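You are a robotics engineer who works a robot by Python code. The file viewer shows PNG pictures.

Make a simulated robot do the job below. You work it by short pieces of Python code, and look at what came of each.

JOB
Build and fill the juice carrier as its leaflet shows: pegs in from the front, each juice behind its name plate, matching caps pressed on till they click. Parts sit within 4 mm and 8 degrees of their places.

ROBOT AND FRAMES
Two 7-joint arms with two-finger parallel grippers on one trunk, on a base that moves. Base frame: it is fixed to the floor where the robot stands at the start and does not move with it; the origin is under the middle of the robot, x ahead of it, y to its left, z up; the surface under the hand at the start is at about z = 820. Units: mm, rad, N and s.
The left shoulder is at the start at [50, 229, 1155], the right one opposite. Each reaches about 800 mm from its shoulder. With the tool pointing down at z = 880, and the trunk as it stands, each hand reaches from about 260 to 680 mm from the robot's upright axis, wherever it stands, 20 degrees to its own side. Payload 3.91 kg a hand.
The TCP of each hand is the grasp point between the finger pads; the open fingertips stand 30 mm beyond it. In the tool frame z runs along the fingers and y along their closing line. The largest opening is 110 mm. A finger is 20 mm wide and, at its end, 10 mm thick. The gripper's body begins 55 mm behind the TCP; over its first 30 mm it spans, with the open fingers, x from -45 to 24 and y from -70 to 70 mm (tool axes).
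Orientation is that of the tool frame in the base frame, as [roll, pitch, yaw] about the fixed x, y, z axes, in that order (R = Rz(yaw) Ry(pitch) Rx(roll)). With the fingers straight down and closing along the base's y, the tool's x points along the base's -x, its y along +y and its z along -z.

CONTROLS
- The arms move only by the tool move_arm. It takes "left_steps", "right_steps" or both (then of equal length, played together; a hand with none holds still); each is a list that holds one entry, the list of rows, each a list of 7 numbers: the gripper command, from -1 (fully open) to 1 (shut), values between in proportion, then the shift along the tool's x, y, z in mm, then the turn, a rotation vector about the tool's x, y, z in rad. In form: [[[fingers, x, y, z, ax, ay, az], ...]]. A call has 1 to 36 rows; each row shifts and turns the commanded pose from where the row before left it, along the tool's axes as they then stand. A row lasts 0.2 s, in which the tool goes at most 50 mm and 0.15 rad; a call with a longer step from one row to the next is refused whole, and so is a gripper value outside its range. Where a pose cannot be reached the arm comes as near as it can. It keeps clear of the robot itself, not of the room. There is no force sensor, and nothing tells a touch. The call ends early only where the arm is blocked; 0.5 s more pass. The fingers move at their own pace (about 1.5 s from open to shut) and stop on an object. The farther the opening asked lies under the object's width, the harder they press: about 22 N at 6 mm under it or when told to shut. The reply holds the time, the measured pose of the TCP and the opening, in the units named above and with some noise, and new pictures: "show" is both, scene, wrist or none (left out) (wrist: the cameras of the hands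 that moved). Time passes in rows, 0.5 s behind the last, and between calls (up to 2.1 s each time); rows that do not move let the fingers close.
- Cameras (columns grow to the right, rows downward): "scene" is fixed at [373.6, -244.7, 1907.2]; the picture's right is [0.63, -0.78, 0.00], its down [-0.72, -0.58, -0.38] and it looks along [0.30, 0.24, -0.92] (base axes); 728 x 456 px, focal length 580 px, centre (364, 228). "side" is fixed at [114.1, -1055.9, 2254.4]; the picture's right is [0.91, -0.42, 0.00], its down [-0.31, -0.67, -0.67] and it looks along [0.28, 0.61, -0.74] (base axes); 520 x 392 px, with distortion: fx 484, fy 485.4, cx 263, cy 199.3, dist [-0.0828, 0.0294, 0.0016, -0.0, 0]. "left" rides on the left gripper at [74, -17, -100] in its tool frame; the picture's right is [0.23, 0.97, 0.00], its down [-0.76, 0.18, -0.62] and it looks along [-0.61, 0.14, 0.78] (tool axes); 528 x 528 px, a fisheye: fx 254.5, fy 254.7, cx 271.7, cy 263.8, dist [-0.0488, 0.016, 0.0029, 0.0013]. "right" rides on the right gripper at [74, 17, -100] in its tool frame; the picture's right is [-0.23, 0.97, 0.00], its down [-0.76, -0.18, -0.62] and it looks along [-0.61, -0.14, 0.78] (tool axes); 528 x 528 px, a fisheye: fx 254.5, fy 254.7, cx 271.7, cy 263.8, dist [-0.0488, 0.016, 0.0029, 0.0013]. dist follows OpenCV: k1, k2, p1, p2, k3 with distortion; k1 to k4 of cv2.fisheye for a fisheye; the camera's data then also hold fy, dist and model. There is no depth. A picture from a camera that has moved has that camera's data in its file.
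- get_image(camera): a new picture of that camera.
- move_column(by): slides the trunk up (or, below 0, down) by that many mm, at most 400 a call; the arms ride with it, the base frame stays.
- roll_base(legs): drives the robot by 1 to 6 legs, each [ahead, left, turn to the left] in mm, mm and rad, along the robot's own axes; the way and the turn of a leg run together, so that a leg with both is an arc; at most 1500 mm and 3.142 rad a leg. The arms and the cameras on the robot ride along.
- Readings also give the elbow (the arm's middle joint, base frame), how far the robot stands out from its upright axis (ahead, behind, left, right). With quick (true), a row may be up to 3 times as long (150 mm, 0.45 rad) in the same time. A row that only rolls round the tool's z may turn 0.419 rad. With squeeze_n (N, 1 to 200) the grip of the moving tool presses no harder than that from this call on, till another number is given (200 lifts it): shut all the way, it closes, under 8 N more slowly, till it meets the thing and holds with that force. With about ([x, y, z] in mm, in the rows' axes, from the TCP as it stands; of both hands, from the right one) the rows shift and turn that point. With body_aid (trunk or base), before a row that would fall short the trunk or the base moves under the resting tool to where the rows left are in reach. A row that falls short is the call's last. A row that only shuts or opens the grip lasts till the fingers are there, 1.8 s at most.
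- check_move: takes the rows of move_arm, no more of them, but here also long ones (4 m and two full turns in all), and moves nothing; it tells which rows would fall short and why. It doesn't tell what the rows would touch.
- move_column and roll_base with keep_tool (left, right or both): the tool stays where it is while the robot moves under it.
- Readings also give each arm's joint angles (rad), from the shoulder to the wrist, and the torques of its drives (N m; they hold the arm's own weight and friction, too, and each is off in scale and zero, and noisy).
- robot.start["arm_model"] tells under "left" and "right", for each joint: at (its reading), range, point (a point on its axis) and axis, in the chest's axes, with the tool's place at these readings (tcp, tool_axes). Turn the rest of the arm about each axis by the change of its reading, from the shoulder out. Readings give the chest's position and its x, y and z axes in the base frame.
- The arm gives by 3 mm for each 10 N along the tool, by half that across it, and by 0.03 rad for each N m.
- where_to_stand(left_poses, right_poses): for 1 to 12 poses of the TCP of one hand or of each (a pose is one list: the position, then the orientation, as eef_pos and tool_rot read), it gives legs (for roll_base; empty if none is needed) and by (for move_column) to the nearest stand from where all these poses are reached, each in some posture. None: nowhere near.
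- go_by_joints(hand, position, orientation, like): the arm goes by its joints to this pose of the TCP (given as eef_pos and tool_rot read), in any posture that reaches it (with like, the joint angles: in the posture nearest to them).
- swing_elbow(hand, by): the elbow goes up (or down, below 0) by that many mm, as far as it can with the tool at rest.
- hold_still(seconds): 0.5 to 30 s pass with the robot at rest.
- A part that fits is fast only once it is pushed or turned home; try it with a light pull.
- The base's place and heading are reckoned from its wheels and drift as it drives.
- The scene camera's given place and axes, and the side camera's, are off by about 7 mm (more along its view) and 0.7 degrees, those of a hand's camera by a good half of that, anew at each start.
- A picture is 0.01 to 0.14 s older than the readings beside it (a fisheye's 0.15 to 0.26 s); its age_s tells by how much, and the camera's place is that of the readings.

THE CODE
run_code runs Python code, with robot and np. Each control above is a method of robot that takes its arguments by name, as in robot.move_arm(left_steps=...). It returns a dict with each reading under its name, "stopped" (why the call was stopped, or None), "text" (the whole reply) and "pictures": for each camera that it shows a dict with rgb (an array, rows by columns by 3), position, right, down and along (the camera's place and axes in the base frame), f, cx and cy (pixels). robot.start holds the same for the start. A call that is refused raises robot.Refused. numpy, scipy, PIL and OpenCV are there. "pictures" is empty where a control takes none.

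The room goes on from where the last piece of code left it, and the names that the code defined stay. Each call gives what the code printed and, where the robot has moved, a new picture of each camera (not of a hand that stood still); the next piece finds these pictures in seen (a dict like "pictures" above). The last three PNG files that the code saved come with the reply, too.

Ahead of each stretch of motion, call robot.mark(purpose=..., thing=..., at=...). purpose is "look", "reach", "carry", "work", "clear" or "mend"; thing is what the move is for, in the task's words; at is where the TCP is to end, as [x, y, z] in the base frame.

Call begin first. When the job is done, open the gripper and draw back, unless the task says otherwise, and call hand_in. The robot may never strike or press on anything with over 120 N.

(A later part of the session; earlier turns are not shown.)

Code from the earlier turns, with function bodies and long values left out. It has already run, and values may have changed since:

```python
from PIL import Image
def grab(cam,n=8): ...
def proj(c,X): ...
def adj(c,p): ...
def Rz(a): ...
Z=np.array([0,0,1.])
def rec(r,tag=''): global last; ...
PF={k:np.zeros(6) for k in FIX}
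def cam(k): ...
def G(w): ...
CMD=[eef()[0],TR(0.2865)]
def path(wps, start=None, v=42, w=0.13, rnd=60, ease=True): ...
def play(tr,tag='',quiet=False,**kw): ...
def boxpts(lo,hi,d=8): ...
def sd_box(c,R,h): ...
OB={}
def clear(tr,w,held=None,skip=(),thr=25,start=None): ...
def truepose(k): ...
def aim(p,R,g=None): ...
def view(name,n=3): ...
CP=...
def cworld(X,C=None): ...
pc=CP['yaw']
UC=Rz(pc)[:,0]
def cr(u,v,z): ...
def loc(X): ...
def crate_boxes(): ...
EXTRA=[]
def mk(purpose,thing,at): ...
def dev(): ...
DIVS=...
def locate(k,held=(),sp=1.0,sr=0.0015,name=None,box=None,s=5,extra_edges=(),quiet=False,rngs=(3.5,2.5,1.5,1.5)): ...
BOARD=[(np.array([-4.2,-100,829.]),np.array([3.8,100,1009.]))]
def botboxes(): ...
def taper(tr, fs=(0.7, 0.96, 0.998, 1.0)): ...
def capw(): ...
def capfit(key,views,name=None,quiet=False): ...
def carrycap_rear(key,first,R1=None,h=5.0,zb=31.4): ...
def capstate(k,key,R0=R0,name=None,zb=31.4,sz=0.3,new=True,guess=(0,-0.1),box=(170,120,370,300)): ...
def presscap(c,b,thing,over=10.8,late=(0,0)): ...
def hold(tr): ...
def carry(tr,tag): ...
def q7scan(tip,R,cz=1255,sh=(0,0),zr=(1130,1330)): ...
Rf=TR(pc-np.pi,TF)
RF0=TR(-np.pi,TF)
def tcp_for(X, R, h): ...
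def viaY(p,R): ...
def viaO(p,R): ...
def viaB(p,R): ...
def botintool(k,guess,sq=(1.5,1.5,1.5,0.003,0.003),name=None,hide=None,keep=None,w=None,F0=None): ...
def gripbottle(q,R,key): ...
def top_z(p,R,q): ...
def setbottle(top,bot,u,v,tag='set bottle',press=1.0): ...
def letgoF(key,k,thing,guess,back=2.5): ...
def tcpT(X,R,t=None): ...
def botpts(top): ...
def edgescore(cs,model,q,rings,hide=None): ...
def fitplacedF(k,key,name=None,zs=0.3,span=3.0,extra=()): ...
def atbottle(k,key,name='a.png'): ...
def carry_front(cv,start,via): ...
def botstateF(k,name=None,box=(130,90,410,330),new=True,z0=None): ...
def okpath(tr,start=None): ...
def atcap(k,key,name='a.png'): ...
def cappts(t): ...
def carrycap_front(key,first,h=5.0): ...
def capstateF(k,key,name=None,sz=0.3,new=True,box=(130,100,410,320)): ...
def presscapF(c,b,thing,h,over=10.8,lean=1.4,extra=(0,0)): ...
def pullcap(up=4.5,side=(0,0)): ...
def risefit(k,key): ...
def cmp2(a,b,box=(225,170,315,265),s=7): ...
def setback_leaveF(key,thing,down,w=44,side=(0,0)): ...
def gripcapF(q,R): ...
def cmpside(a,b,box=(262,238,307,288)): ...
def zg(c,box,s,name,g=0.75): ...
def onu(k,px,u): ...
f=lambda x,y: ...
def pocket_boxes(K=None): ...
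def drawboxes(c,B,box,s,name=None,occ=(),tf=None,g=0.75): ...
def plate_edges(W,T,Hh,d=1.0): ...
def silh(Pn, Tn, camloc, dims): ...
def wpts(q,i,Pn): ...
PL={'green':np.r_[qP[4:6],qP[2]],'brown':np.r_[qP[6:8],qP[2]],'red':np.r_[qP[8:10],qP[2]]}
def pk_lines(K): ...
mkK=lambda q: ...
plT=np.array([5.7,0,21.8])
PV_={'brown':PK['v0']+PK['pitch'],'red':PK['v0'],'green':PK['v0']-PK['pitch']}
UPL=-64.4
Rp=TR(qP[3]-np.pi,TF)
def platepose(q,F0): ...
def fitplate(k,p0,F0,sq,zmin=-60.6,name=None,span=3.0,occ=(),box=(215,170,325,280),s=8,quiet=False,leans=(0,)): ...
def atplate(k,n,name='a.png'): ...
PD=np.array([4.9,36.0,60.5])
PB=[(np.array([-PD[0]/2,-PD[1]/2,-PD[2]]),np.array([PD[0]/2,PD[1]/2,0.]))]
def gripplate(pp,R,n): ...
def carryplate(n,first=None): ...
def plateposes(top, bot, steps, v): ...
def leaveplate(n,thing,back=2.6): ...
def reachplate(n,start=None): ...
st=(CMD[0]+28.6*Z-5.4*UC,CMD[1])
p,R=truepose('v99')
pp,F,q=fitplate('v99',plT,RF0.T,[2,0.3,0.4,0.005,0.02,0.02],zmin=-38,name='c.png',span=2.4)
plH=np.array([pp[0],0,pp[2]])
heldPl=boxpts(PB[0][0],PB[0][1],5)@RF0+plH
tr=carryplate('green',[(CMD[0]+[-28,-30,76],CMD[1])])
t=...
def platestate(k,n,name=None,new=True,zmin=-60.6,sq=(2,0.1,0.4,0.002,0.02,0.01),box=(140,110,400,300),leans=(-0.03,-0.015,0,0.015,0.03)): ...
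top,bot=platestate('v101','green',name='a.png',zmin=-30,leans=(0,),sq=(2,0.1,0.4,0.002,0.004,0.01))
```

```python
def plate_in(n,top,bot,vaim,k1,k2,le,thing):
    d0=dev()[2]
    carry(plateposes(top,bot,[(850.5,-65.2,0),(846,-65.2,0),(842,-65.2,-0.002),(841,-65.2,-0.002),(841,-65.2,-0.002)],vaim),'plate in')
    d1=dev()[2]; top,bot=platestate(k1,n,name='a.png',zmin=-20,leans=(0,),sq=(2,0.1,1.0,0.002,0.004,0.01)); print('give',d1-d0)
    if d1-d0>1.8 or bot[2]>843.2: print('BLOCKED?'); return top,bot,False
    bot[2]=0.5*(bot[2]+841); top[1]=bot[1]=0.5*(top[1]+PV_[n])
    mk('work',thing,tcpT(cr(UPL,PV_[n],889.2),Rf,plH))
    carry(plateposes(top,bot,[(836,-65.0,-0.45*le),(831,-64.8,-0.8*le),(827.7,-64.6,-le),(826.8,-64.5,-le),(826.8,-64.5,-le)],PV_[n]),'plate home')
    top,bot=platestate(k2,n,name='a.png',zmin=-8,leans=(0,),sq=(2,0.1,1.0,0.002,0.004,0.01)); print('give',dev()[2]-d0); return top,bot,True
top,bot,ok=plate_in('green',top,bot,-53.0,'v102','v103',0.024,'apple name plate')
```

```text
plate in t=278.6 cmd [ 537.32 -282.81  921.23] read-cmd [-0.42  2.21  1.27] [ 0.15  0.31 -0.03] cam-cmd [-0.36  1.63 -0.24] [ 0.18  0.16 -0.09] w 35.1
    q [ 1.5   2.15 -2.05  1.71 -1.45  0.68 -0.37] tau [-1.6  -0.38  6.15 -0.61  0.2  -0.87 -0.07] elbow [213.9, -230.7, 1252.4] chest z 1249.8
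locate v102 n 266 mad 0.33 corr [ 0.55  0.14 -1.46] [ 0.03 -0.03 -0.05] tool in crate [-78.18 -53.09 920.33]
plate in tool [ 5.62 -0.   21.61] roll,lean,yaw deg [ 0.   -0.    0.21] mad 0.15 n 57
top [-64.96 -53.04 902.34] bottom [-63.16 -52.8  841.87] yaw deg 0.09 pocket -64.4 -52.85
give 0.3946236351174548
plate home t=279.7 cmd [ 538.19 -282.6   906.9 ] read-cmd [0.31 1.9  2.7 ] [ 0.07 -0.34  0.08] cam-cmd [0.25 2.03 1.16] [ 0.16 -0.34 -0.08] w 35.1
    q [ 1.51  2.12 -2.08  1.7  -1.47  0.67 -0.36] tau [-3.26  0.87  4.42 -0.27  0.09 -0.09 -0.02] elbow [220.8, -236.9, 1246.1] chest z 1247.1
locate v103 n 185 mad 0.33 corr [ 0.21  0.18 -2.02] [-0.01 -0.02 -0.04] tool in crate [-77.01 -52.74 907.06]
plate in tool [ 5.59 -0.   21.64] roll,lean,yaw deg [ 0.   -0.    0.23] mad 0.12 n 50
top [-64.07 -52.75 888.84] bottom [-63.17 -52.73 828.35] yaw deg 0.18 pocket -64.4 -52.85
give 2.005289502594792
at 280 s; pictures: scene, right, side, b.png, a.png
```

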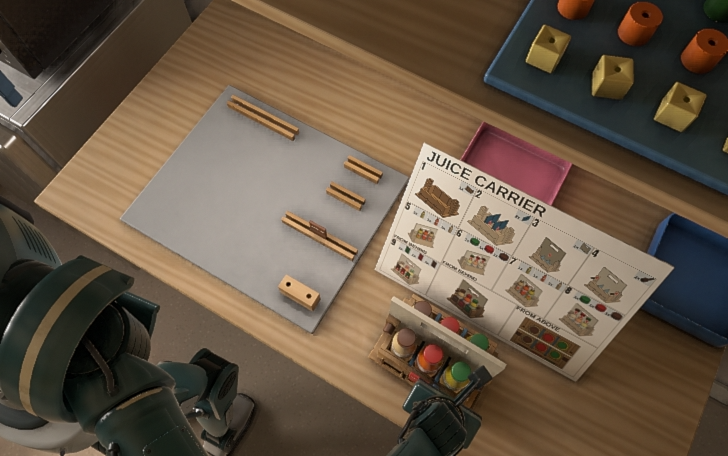

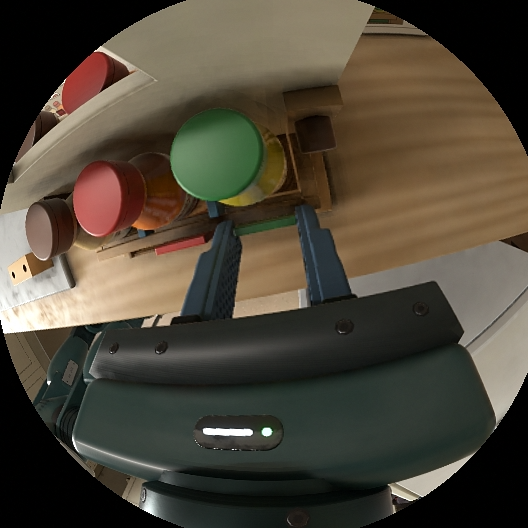

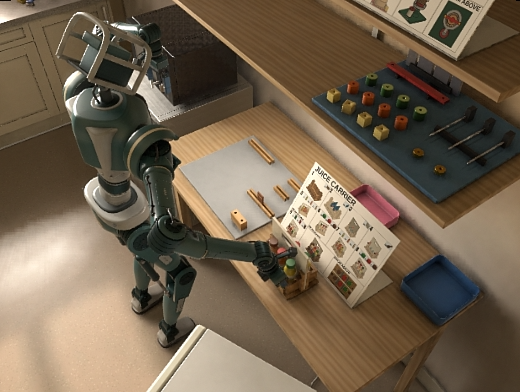

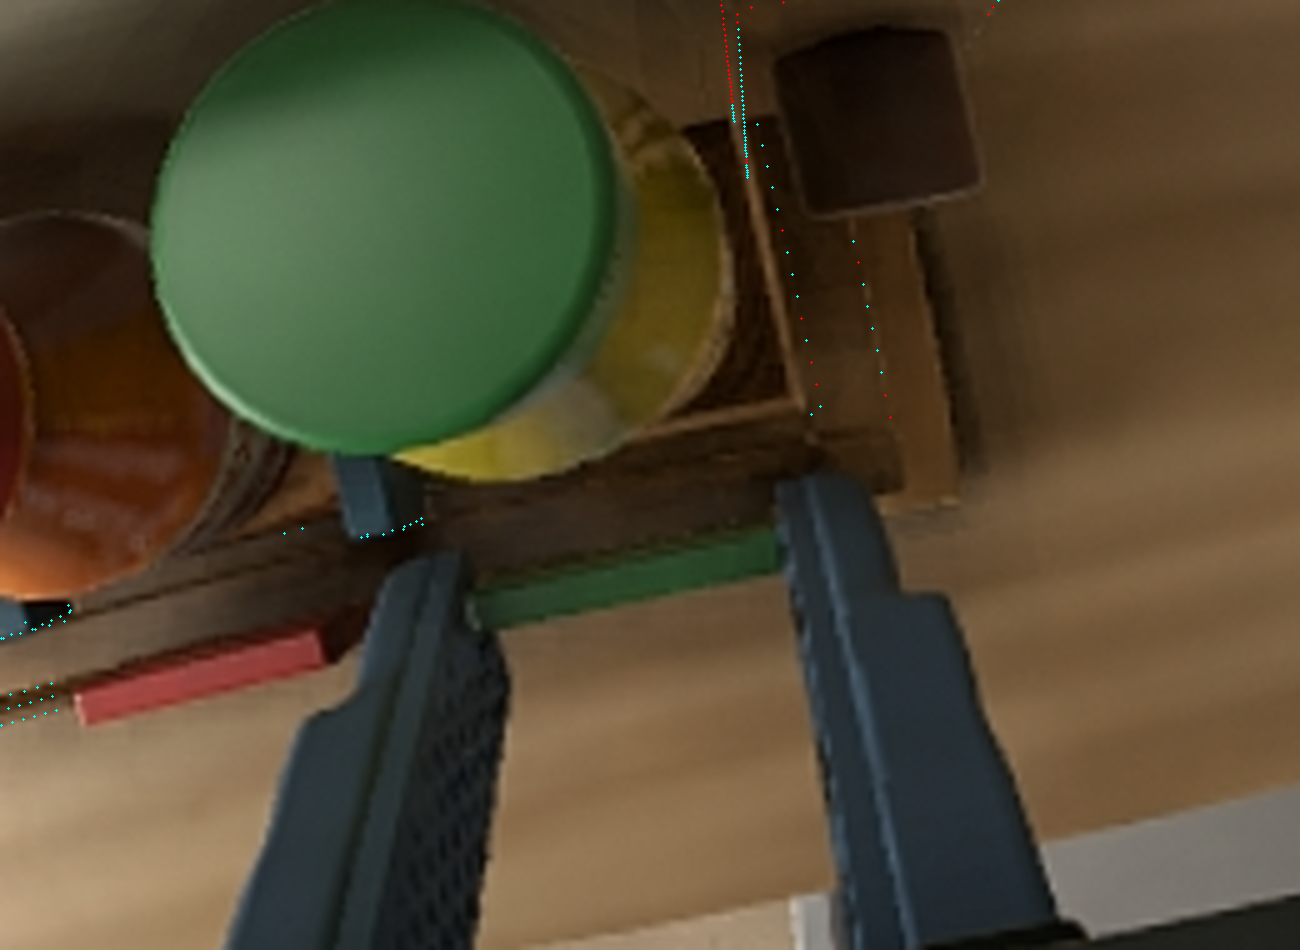

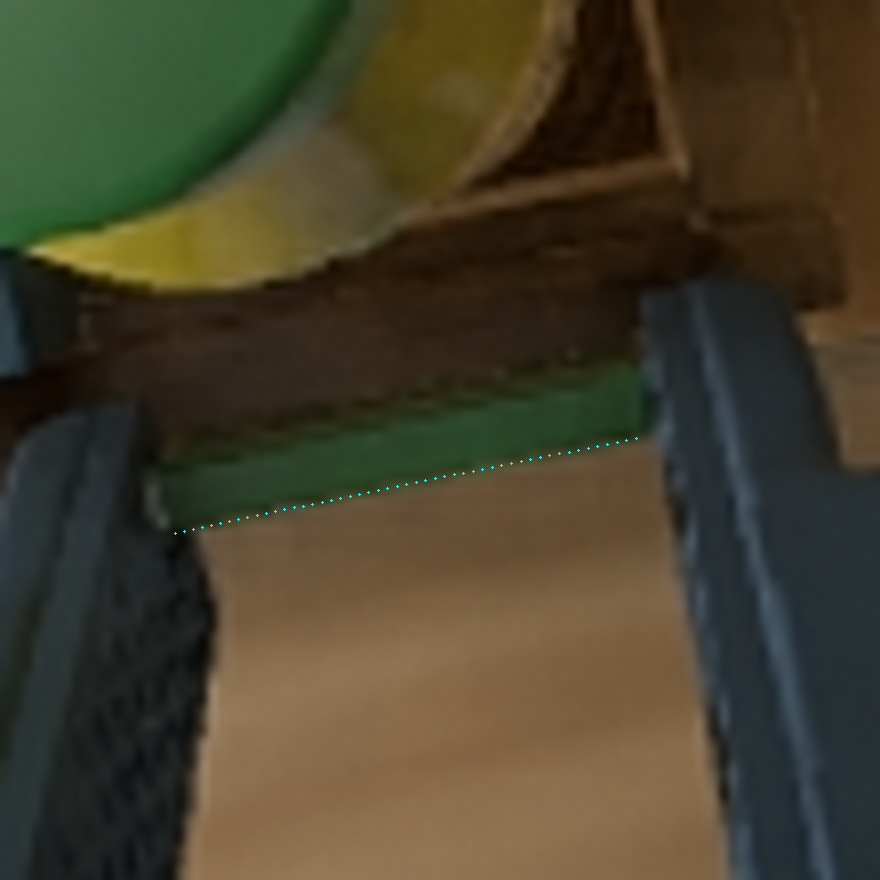

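```python
def reachplate(n,start=None):
    pg=tcpT(PL[n],Rp,plT)
    wps=[(tcpT(cr(-76,-15,930),Rf,plT),Rf,G(48)),(tcpT(cr(-74,105,935),Rf,plT),Rf,G(48)),(tcpT(cr(-45,190,940),Rf,plT),Rf,G(48)),aim(pg+[-6,-10,42],Rp),aim(pg+[0,0,18],Rp),aim(pg,Rp)]
    return pg,taper(path(wps,start=start,rnd=40,v=44))
BP=np.array([2.2,1.2,1.0]); st=(CMD[0]+27.6*Z-5.4*UC,CMD[1])
pg,tr=reachplate('brown',st); clear(tr,48,thr=22,start=st)
if okpath(tr,st):
    leaveplate('green','apple name plate',back=1.6)
    pg,tr=reachplate('brown'); mk('reach','potato name plate',pg); play(tr,'to potato plate')
    pp,F,R=atplate('v104','brown')
```

```text
rows 15 near: {'fing/Fy': (16.5, 0), 'fing/Fo': (16.9, 0), 'fing/in_red': (20.1, 0), 'fing/Fb': (18.2, 3), 'fing/pl_brown': (5.1, 11)}
check: every row is in reach
to potato plate t=284.3 cmd [632.08  90.17 909.67] read-cmd [3.02 1.83 1.33] [-0.06  0.16 -0.52] cam-cmd [1.18 3.32 0.42] [-0.01  0.22 -0.49] w 48.0
    q [ 1.49  1.21 -2.09  2.14 -2.33  0.99  1.36] tau [ 8.49  0.66  4.64  1.75 -0.11 -0.13  0.01] elbow [485.4, -165.8, 1234.1] chest z 1255.0
plate in tool [ 5.53  0.8  21.87] roll,lean,yaw deg [-0.    0.82 -0.07] mad 0.08 n 166
expected [ 5.33  1.45 21.88] wanted [ 5.7  0.  21.8] world [647.04  94.05 892.22]
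at 284 s; pictures: scene, right, side, a.png
```

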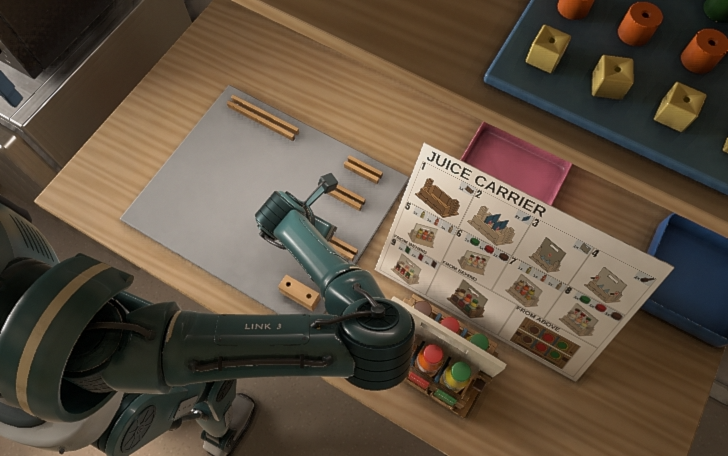

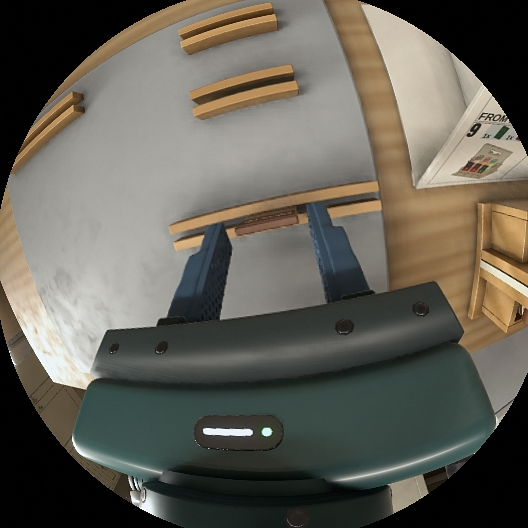

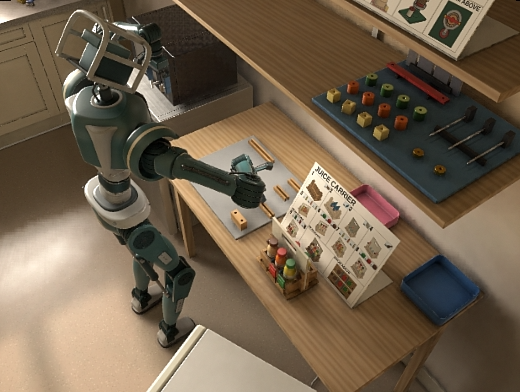

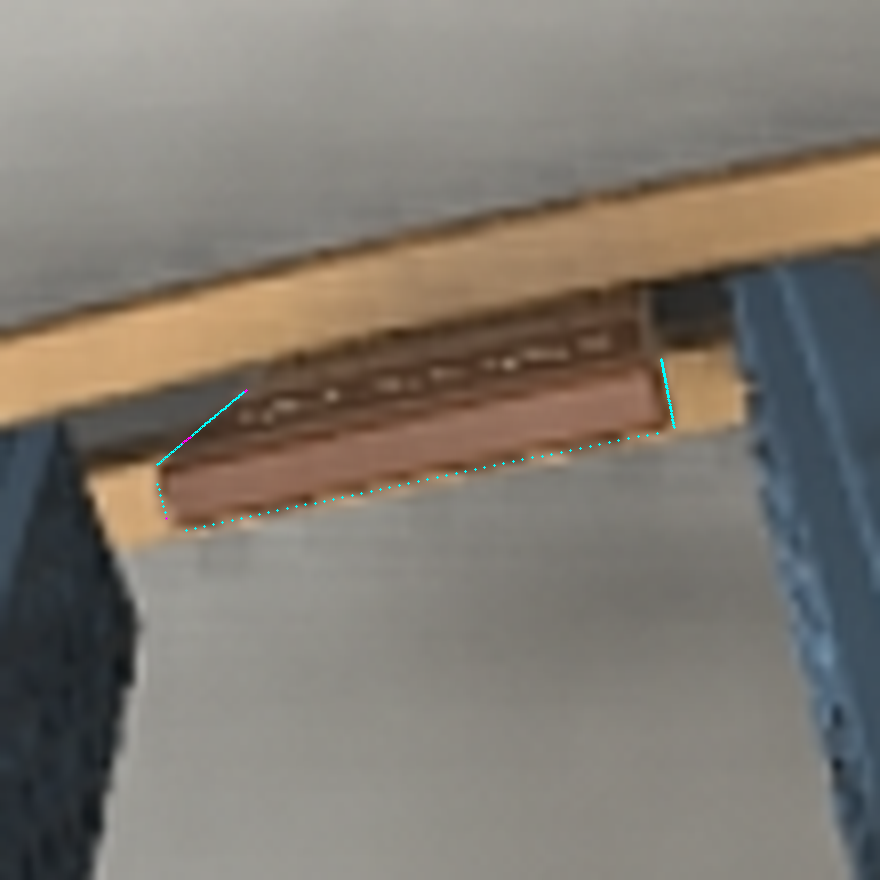

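```python
gripplate(pp,R,'brown')
view('v105'); p,R=truepose('v105'); pp,F,q=fitplate('v105',plT,RF0.T,[2,0.3,0.4,0.005,0.02,0.02],zmin=-38,span=2.4); print('world',p+R@pp)
plH=np.array([pp[0],0,pp[2]]); heldPl=boxpts(PB[0][0],PB[0][1],5)@RF0+plH
BP=np.array([1.0,1.2,-1.4]); tr=carryplate('brown'); clear(tr,35,held=heldPl,thr=20,skip=['plrail','table'])
if okpath(tr) and 34<last['right_gripper_width']<36.5:
    mk('carry','potato name plate',tcpT(cr(UPL,PV_['brown'],889.2),Rf,plH)); carry(tr,'carry potato plate')
    top,bot=platestate('v106','brown',name='a.png')
```

```text
grip plate t=285.2 cmd [632.07  89.36 909.55] read-cmd [2.33 2.04 0.95] [ 0.01  0.12 -0.49] cam-cmd [2.17 1.61 0.75] [ 0.01  0.22 -0.4 ] w 34.9
    q [ 1.48  1.21 -2.09  2.14 -2.33  0.99  1.36] tau [ 8.52 -0.16  4.68  1.58 -0.06 -0.07  0.01] elbow [485.5, -167.9, 1234.1] chest z 1255.0
plate in tool [ 6.4   0.01 22.02] roll,lean,yaw deg [-0.02  0.85  0.31] mad 0.13 n 82
world [647.67  93.58 892.23]
rows 16 near: {'held/crate': (6.7, 15), 'held/Fb': (14.3, 14), 'held/divs': (11.6, 15), 'held/in_red': (15.4, 15)}
check: every row is in reach
carry potato plate t=288.5 cmd [ 523.21 -177.73  964.39] read-cmd [1.39 2.83 0.81] [-0.12  0.27 -0.02] cam-cmd [ 0.39  4.03 -0.03] [-0.03  0.18 -0.09] w 34.9
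    q [ 1.49  2.24 -1.95  2.15 -1.83  0.83  0.13] tau [-2.47  0.49  5.12  1.24  0.1  -0.34  0.03] elbow [187.1, -228.4, 1264.8] chest z 1257.5
locate v106 n 286 mad 0.19 corr [ 0.29 -0.2  -2.13] [ 0.02  0.03 -0.01] tool in crate [-78.5   53.78 962.88]
plate in tool [ 6.24  0.05 22.27] roll,lean,yaw deg [-0.04 -0.21  0.39] mad 0.16 n 164
top [-65.09  53.7  944.03] bottom [-65.15  53.63 883.53] yaw deg 0.32 pocket -64.4 52.050000000000004
at 289 s; pictures: scene, right, side, b.png, a.png
```

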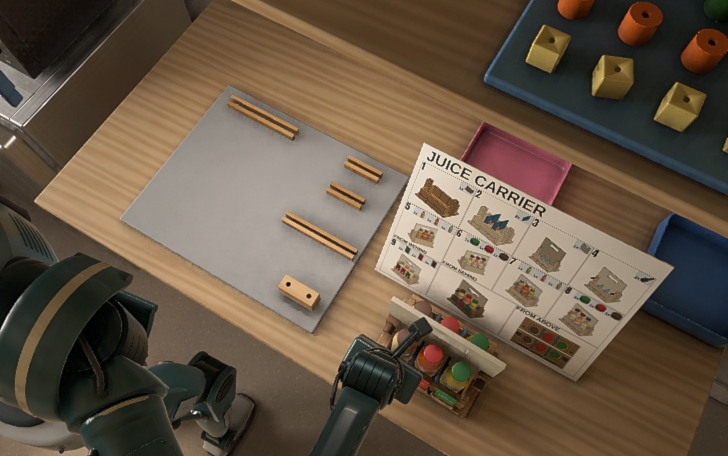

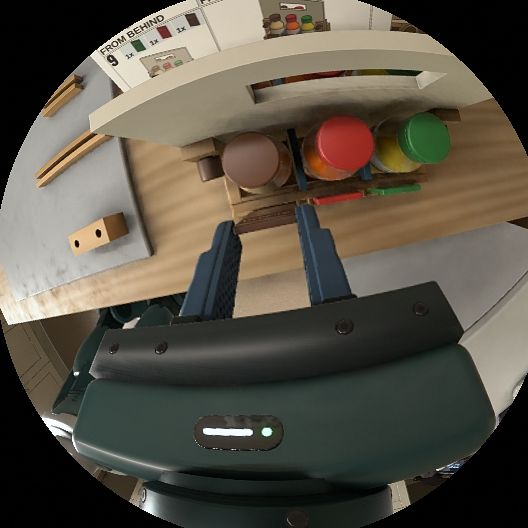

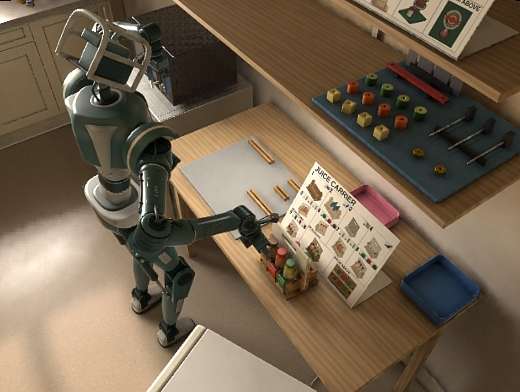

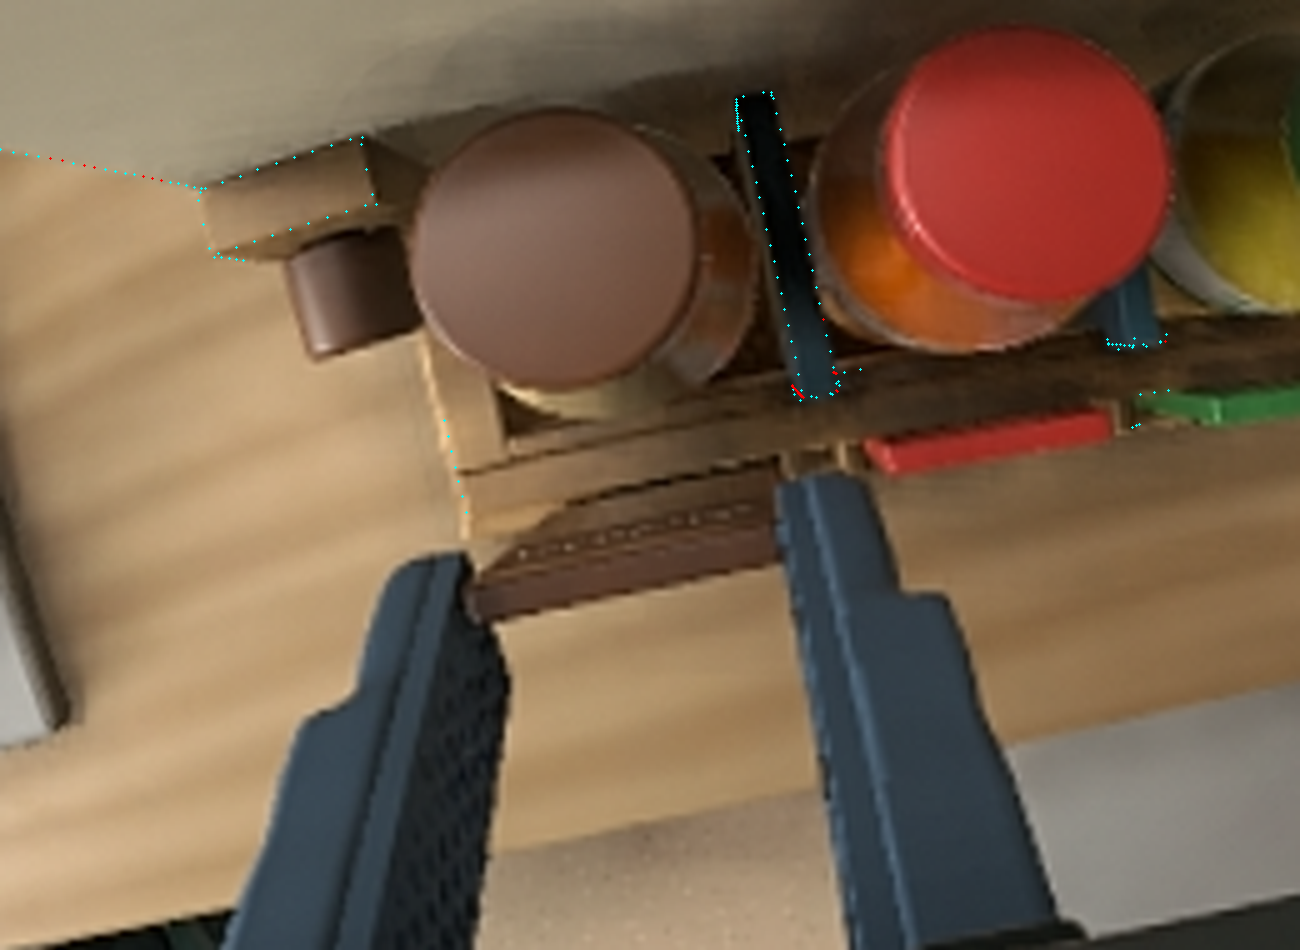

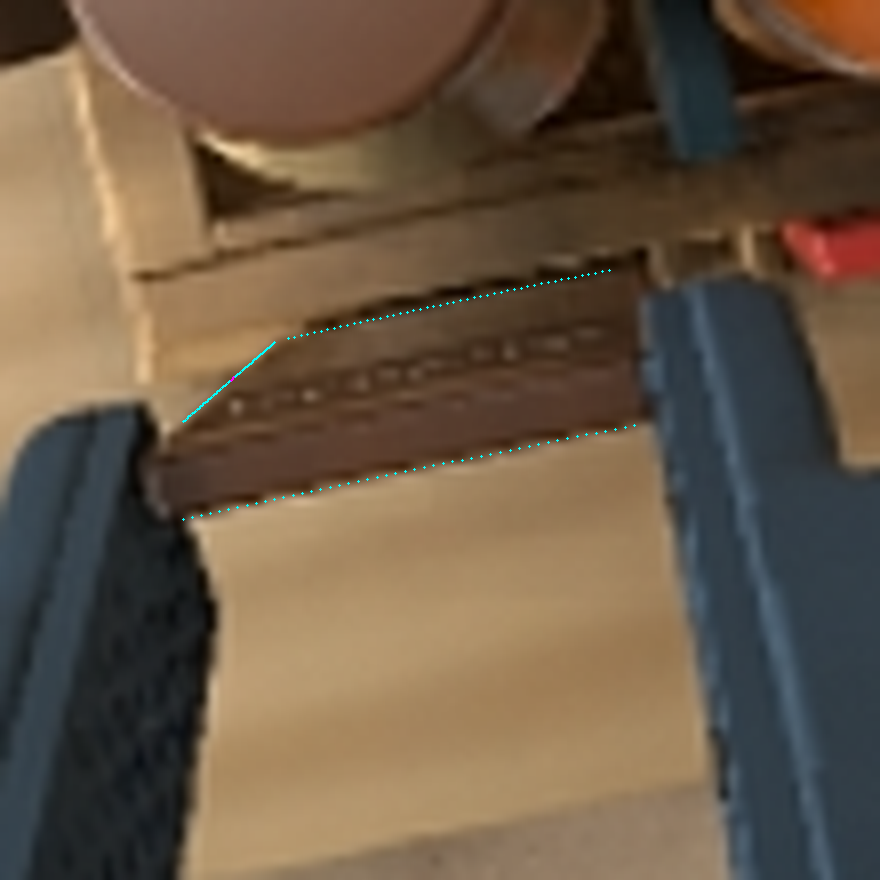

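```python
from scipy.ndimage import map_coordinates
def cheekprof(k,v0,v1):
    c=cam(k); vs=np.arange(v0,v1,0.5); out=0
    for u in (-65.0,-65.4,-65.8):
        uv=proj(c,cworld(np.c_[np.full(len(vs),u),vs,np.full(len(vs),849.2)])); out=out+map_coordinates(c['f64'].mean(2),[uv[:,1],uv[:,0]],order=3)/3
    print(k,' '.join('%.1f:%d'%(v,x) for v,x in zip(vs,out)))
cheekprof('v94',-37,-15); cheekprof('v106',15.5,37.5); cheekprof('v94',15.5,37.5)
c=cam('v106'); box=(200,175,360,240)
a=drawboxes(c,pocket_boxes(),box,9,None,occ=crate_boxes(),g=0.7)
im=np.array(Image.fromarray(c['rgb']).crop(box).resize((1440,585),Image.LANCZOS)).astype(float); lo,hi=np.percentile(im,0.5),np.percentile(im,99.7); im=(255*np.clip((im-lo)/(hi-lo),0,1)**0.7).astype(np.uint8)
Image.fromarray(np.vstack([im,a])).save('a.png')
```

```text
v94 -37.0:15 -36.5:13 -36.0:13 -35.5:12 -35.0:13 -34.5:16 -34.0:24 -33.5:36 -33.0:45 -32.5:47 -32.0:52 -31.5:69 -31.0:82 -30.5:84 -30.0:78 -29.5:66 -29.0:46 -28.5:27 -28.0:22 -27.5:25 -27.0:25 -26.5:23 -26.0:21 -25.5:20 -25.0:19 -24.5:17 -24.0:14 -23.5:20 -23.0:33 -22.5:44 -22.0:49 -21.5:54 -21.0:62 -20.5:79 -20.0:87 -19.5:68 -19.0:38 -18.5:22 -18.0:20 -17.5:22 -17.0:27 -16.5:32 -16.0:30 -15.5:23
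v106 15.5:67 16.0:77 16.5:84 17.0:92 17.5:100 18.0:90 18.5:59 19.0:40 19.5:41 20.0:48 20.5:52 21.0:51 21.5:60 22.0:96 22.5:127 23.0:120 23.5:92 24.0:68 24.5:49 25.0:35 25.5:33 26.0:41 26.5:44 27.0:41 27.5:37 28.0:36 28.5:36 29.0:37 29.5:39 30.0:43 30.5:50 31.0:54 31.5:53 32.0:58 32.5:74 33.0:85 33.5:79 34.0:52 34.5:20 35.0:11 35.5:18 36.0:26 36.5:29 37.0:27
v94 15.5:24 16.0:27 16.5:31 17.0:32 17.5:29 18.0:30 18.5:37 19.0:49 19.5:62 20.0:71 20.5:74 21.0:75 21.5:73 22.0:64 22.5:47 23.0:31 23.5:19 24.0:12 24.5:15 25.0:32 25.5:52 26.0:60 26.5:60 27.0:59 27.5:59 28.0:58 28.5:53 29.0:40 29.5:33 30.0:40 30.5:52 31.0:62 31.5:70 32.0:76 32.5:69 33.0:44 33.5:27 34.0:32 34.5:38 35.0:34 35.5:26 36.0:21 36.5:20 37.0:20
at 289 s; pictures: a.png
```

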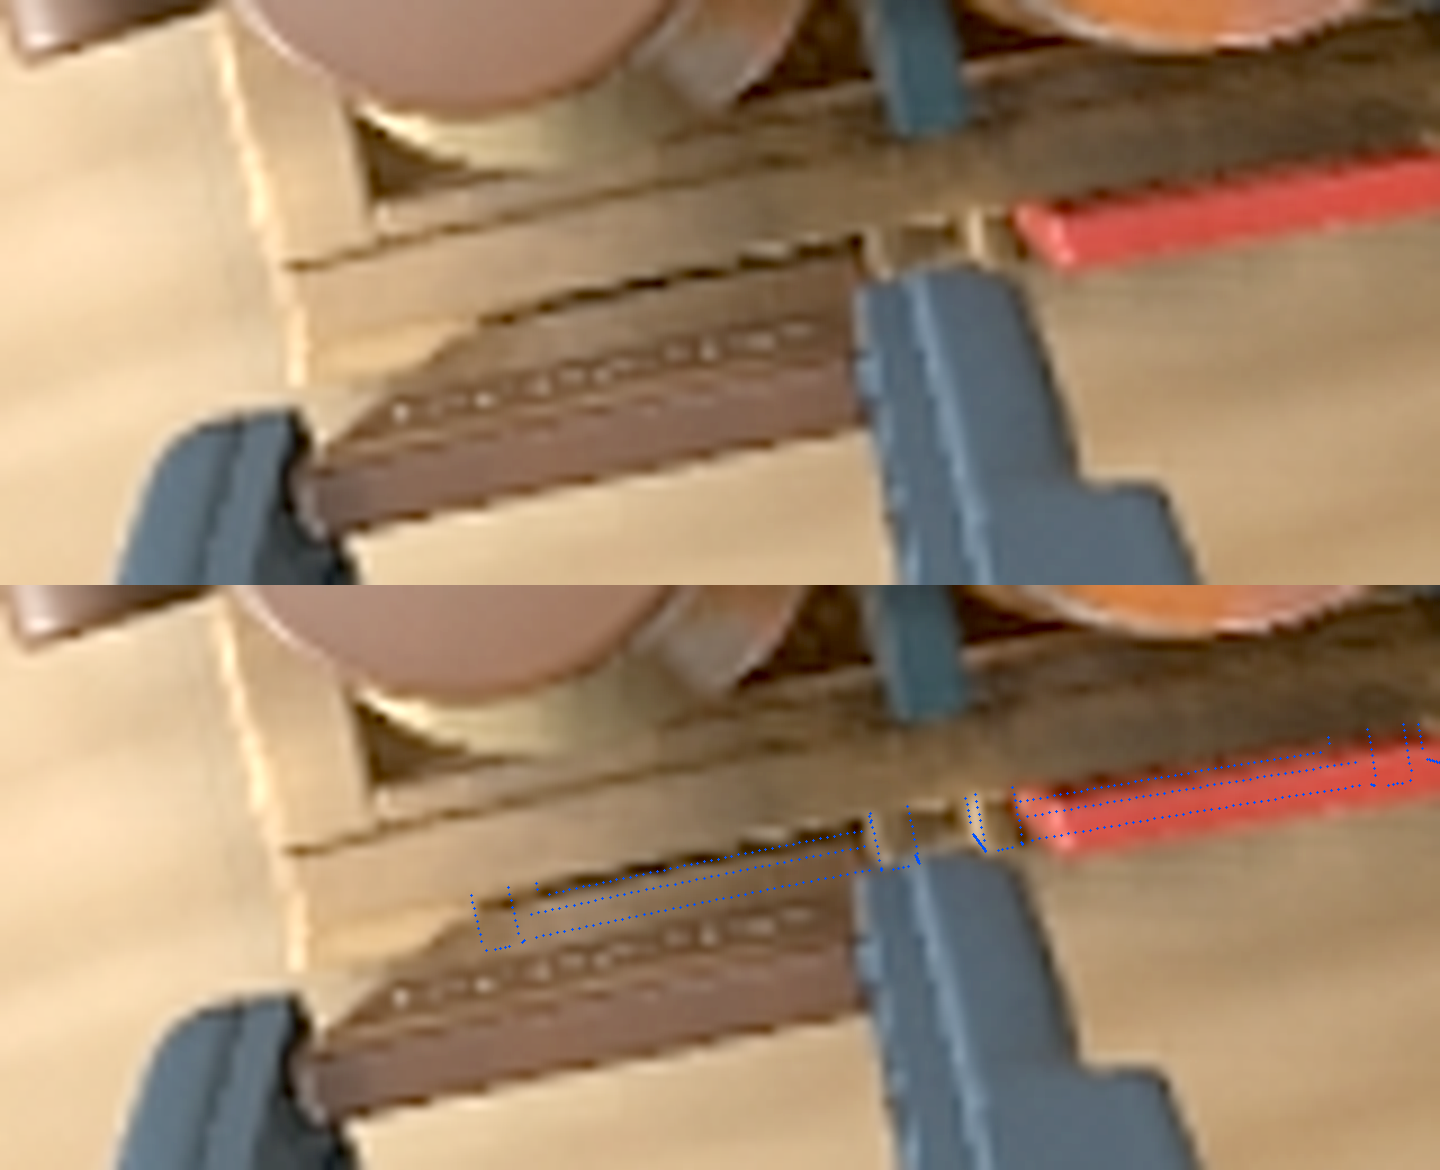

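```python
t=plateposes(top,bot,[(881,-65.3,0),(873,-65.3,0.004),(864,-65.1,0.02),(856,-65.0,0.032),(853.5,-65.0,0.034),(853.1,-65.0,0.034),(853,-65.0,0.034)],52.45)
carry(t,'plate down')
top,bot=platestate('v107','brown',name='a.png',zmin=-30,leans=(0,),sq=(2,0.1,0.4,0.002,0.004,0.01))
cheekprof('v107',15.5,37.5)
```

```text
plate down t=290.1 cmd [ 522.83 -179.    933.38] read-cmd [-0.03  1.8  -0.38] [ 0.06  0.24 -0.24] cam-cmd [-1.18  2.97 -0.66] [ 0.08  0.33 -0.17] w 34.9
    q [ 1.52  2.22 -2.08  2.1  -1.91  0.71  0.15] tau [-1.77 -0.86  5.77  1.29  0.09 -0.77 -0.02] elbow [193.8, -225.1, 1257.0] chest z 1256.2
locate v107 n 198 mad 0.40 corr [-0.15  0.26 -0.58] [0.01 0.01 0.02] tool in crate [-80.55  52.24 932.77]
plate in tool [ 6.24  0.04 22.24] roll,lean,yaw deg [-0.02  0.15  0.36] mad 0.17 n 72
top [-66.5   52.19 914.43] bottom [-64.83  52.26 853.95] yaw deg 0.22 pocket -64.4 52.050000000000004
v107 15.5:69 16.0:75 16.5:82 17.0:87 17.5:91 18.0:90 18.5:73 19.0:37 19.5:20 20.0:34 20.5:40 21.0:41 21.5:55 22.0:73 22.5:82 23.0:71 23.5:54 24.0:45 24.5:41 25.0:40 25.5:40 26.0:41 26.5:42 27.0:46 27.5:51 28.0:60 28.5:67 29.0:65 29.5:60 30.0:52 30.5:44 31.0:42 31.5:46 32.0:49 32.5:50 33.0:50 33.5:50 34.0:48 34.5:40 35.0:34 35.5:34 36.0:35 36.5:35 37.0:35
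at 290 s; pictures: scene, right, side, b.png, a.png
```

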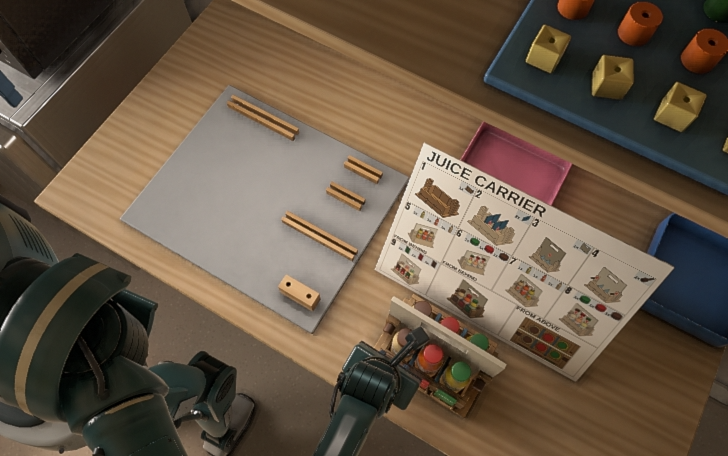

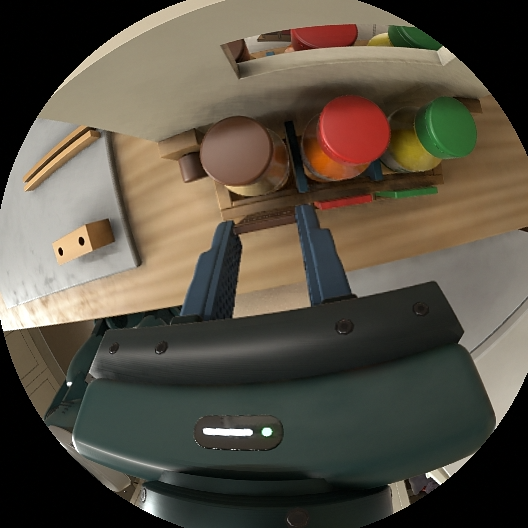

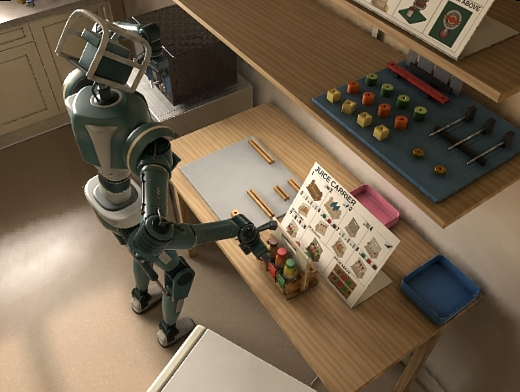

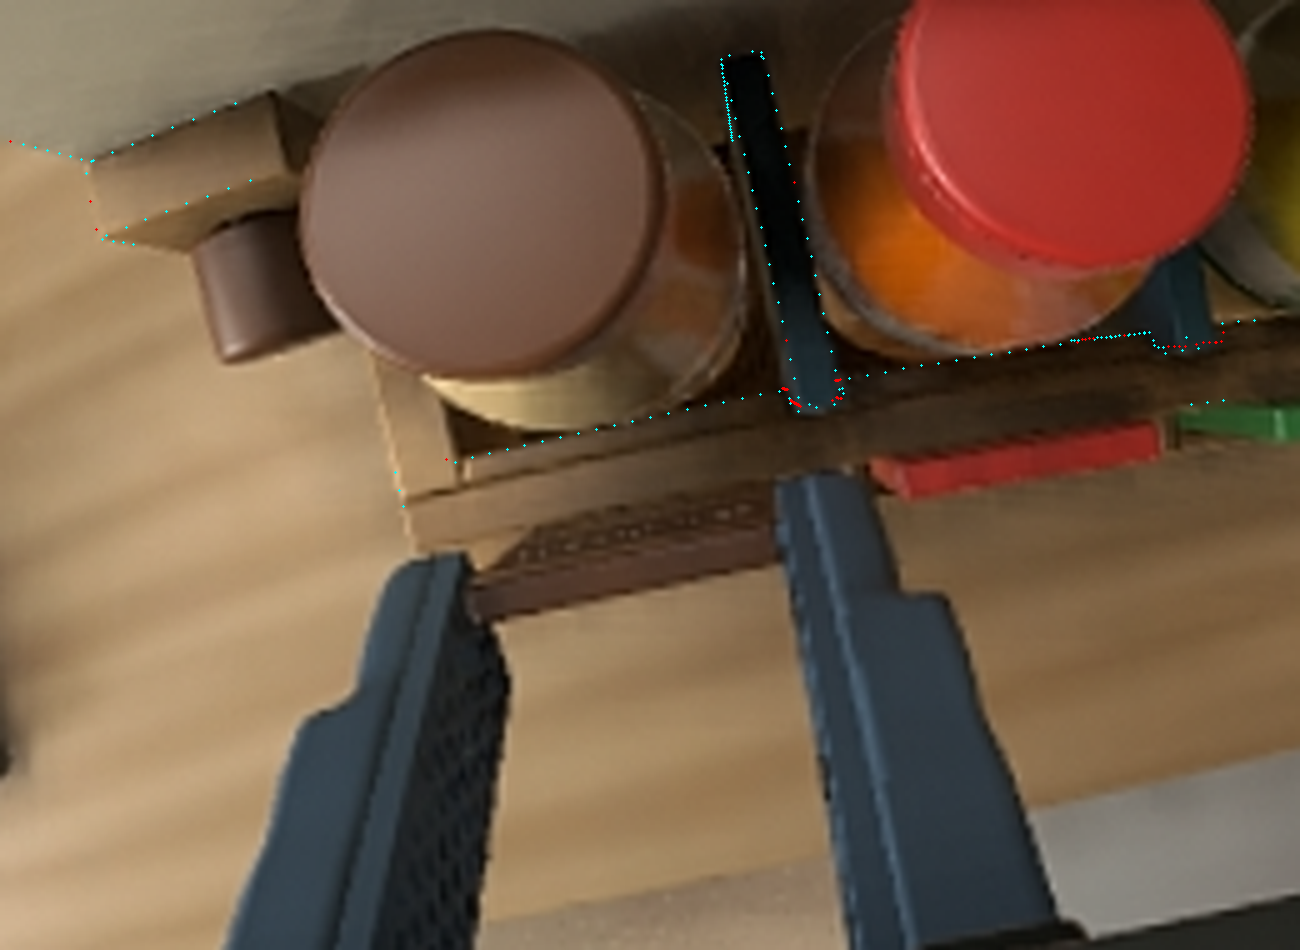

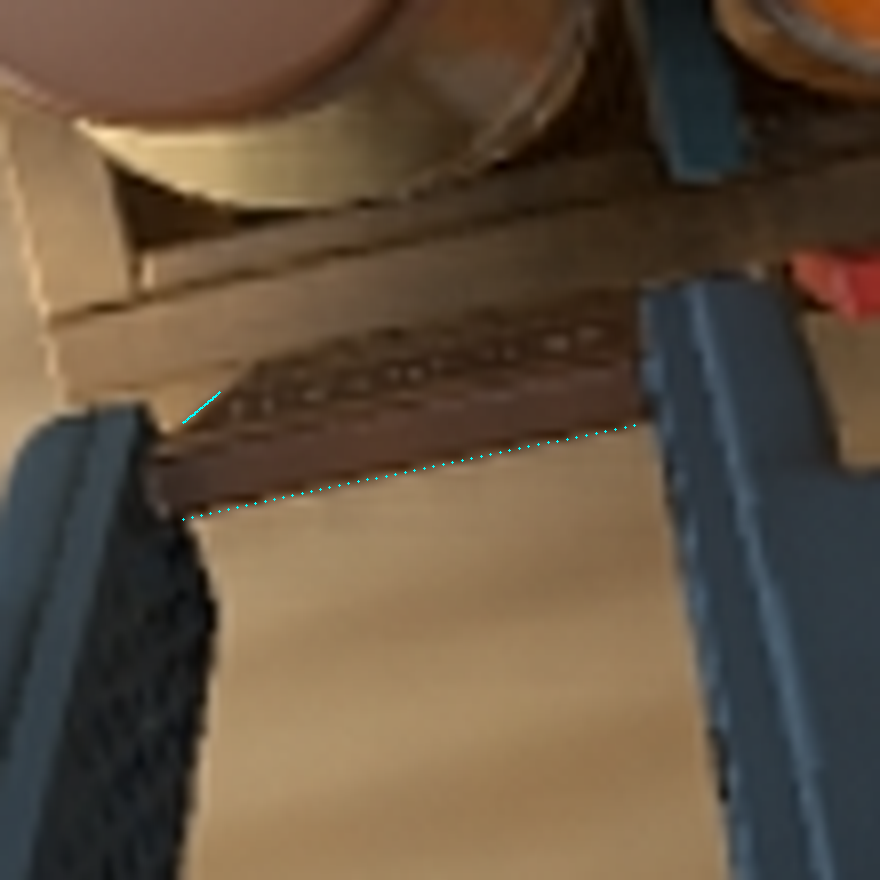

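```python
bot[2]=852.8; PV_['brown']=52.3
top,bot,ok=plate_in('brown',top,bot,52.4,'v108','v109',0.022,'potato name plate')
```

```text
plate in t=291.2 cmd [ 524.13 -178.66  921.61] read-cmd [0.77 3.56 0.59] [ 0.06  0.18 -0.13] cam-cmd [-1.04  2.91 -0.15] [ 0.02  0.15 -0.2 ] w 34.9
    q [ 1.53  2.19 -2.12  2.08 -1.94  0.68  0.18] tau [-2.35 -0.01  4.96  1.25  0.24 -0.77 -0.06] elbow [200.4, -231.7, 1252.1] chest z 1256.2
locate v108 n 197 mad 0.36 corr [ 0.48 -0.16 -1.34] [ 0.02  0.06 -0.05] tool in crate [-78.56  52.62 920.86]
plate in tool [ 5.98  0.02 22.78] roll,lean,yaw deg [-0.01  0.06  0.21] mad 0.17 n 58
top [-64.6   52.56 901.89] bottom [-63.    52.62 841.41] yaw deg -0.01 pocket -64.4 52.3
give 0.5934261719395408
plate home t=292.3 cmd [ 524.65 -178.73  907.52] read-cmd [0.35 3.33 2.48] [ 0.14 -0.44 -0.19] cam-cmd [0.79 3.6  0.76] [ 0.13 -0.41 -0.22] w 34.9
    q [ 1.54  2.16 -2.17  2.05 -1.96  0.66  0.2 ] tau [-2.78 -0.58  4.3   0.49  0.06 -0.52 -0.03] elbow [210.5, -232.6, 1250.5] chest z 1256.3
locate v109 n 136 mad 0.39 corr [ 0.09 -0.01 -1.52] [-0.02 -0.01  0.04] tool in crate [-78.02  52.59 907.92]
plate in tool [ 6.43 -0.   22.02] roll,lean,yaw deg [0.   0.   0.11] mad 0.13 n 49
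top [-64.12  52.57 889.67] bottom [-63.12  52.62 829.18] yaw deg -0.07 pocket -64.4 52.3
give 1.984529190772264
at 292 s; pictures: scene, right, side, b.png, a.png
```

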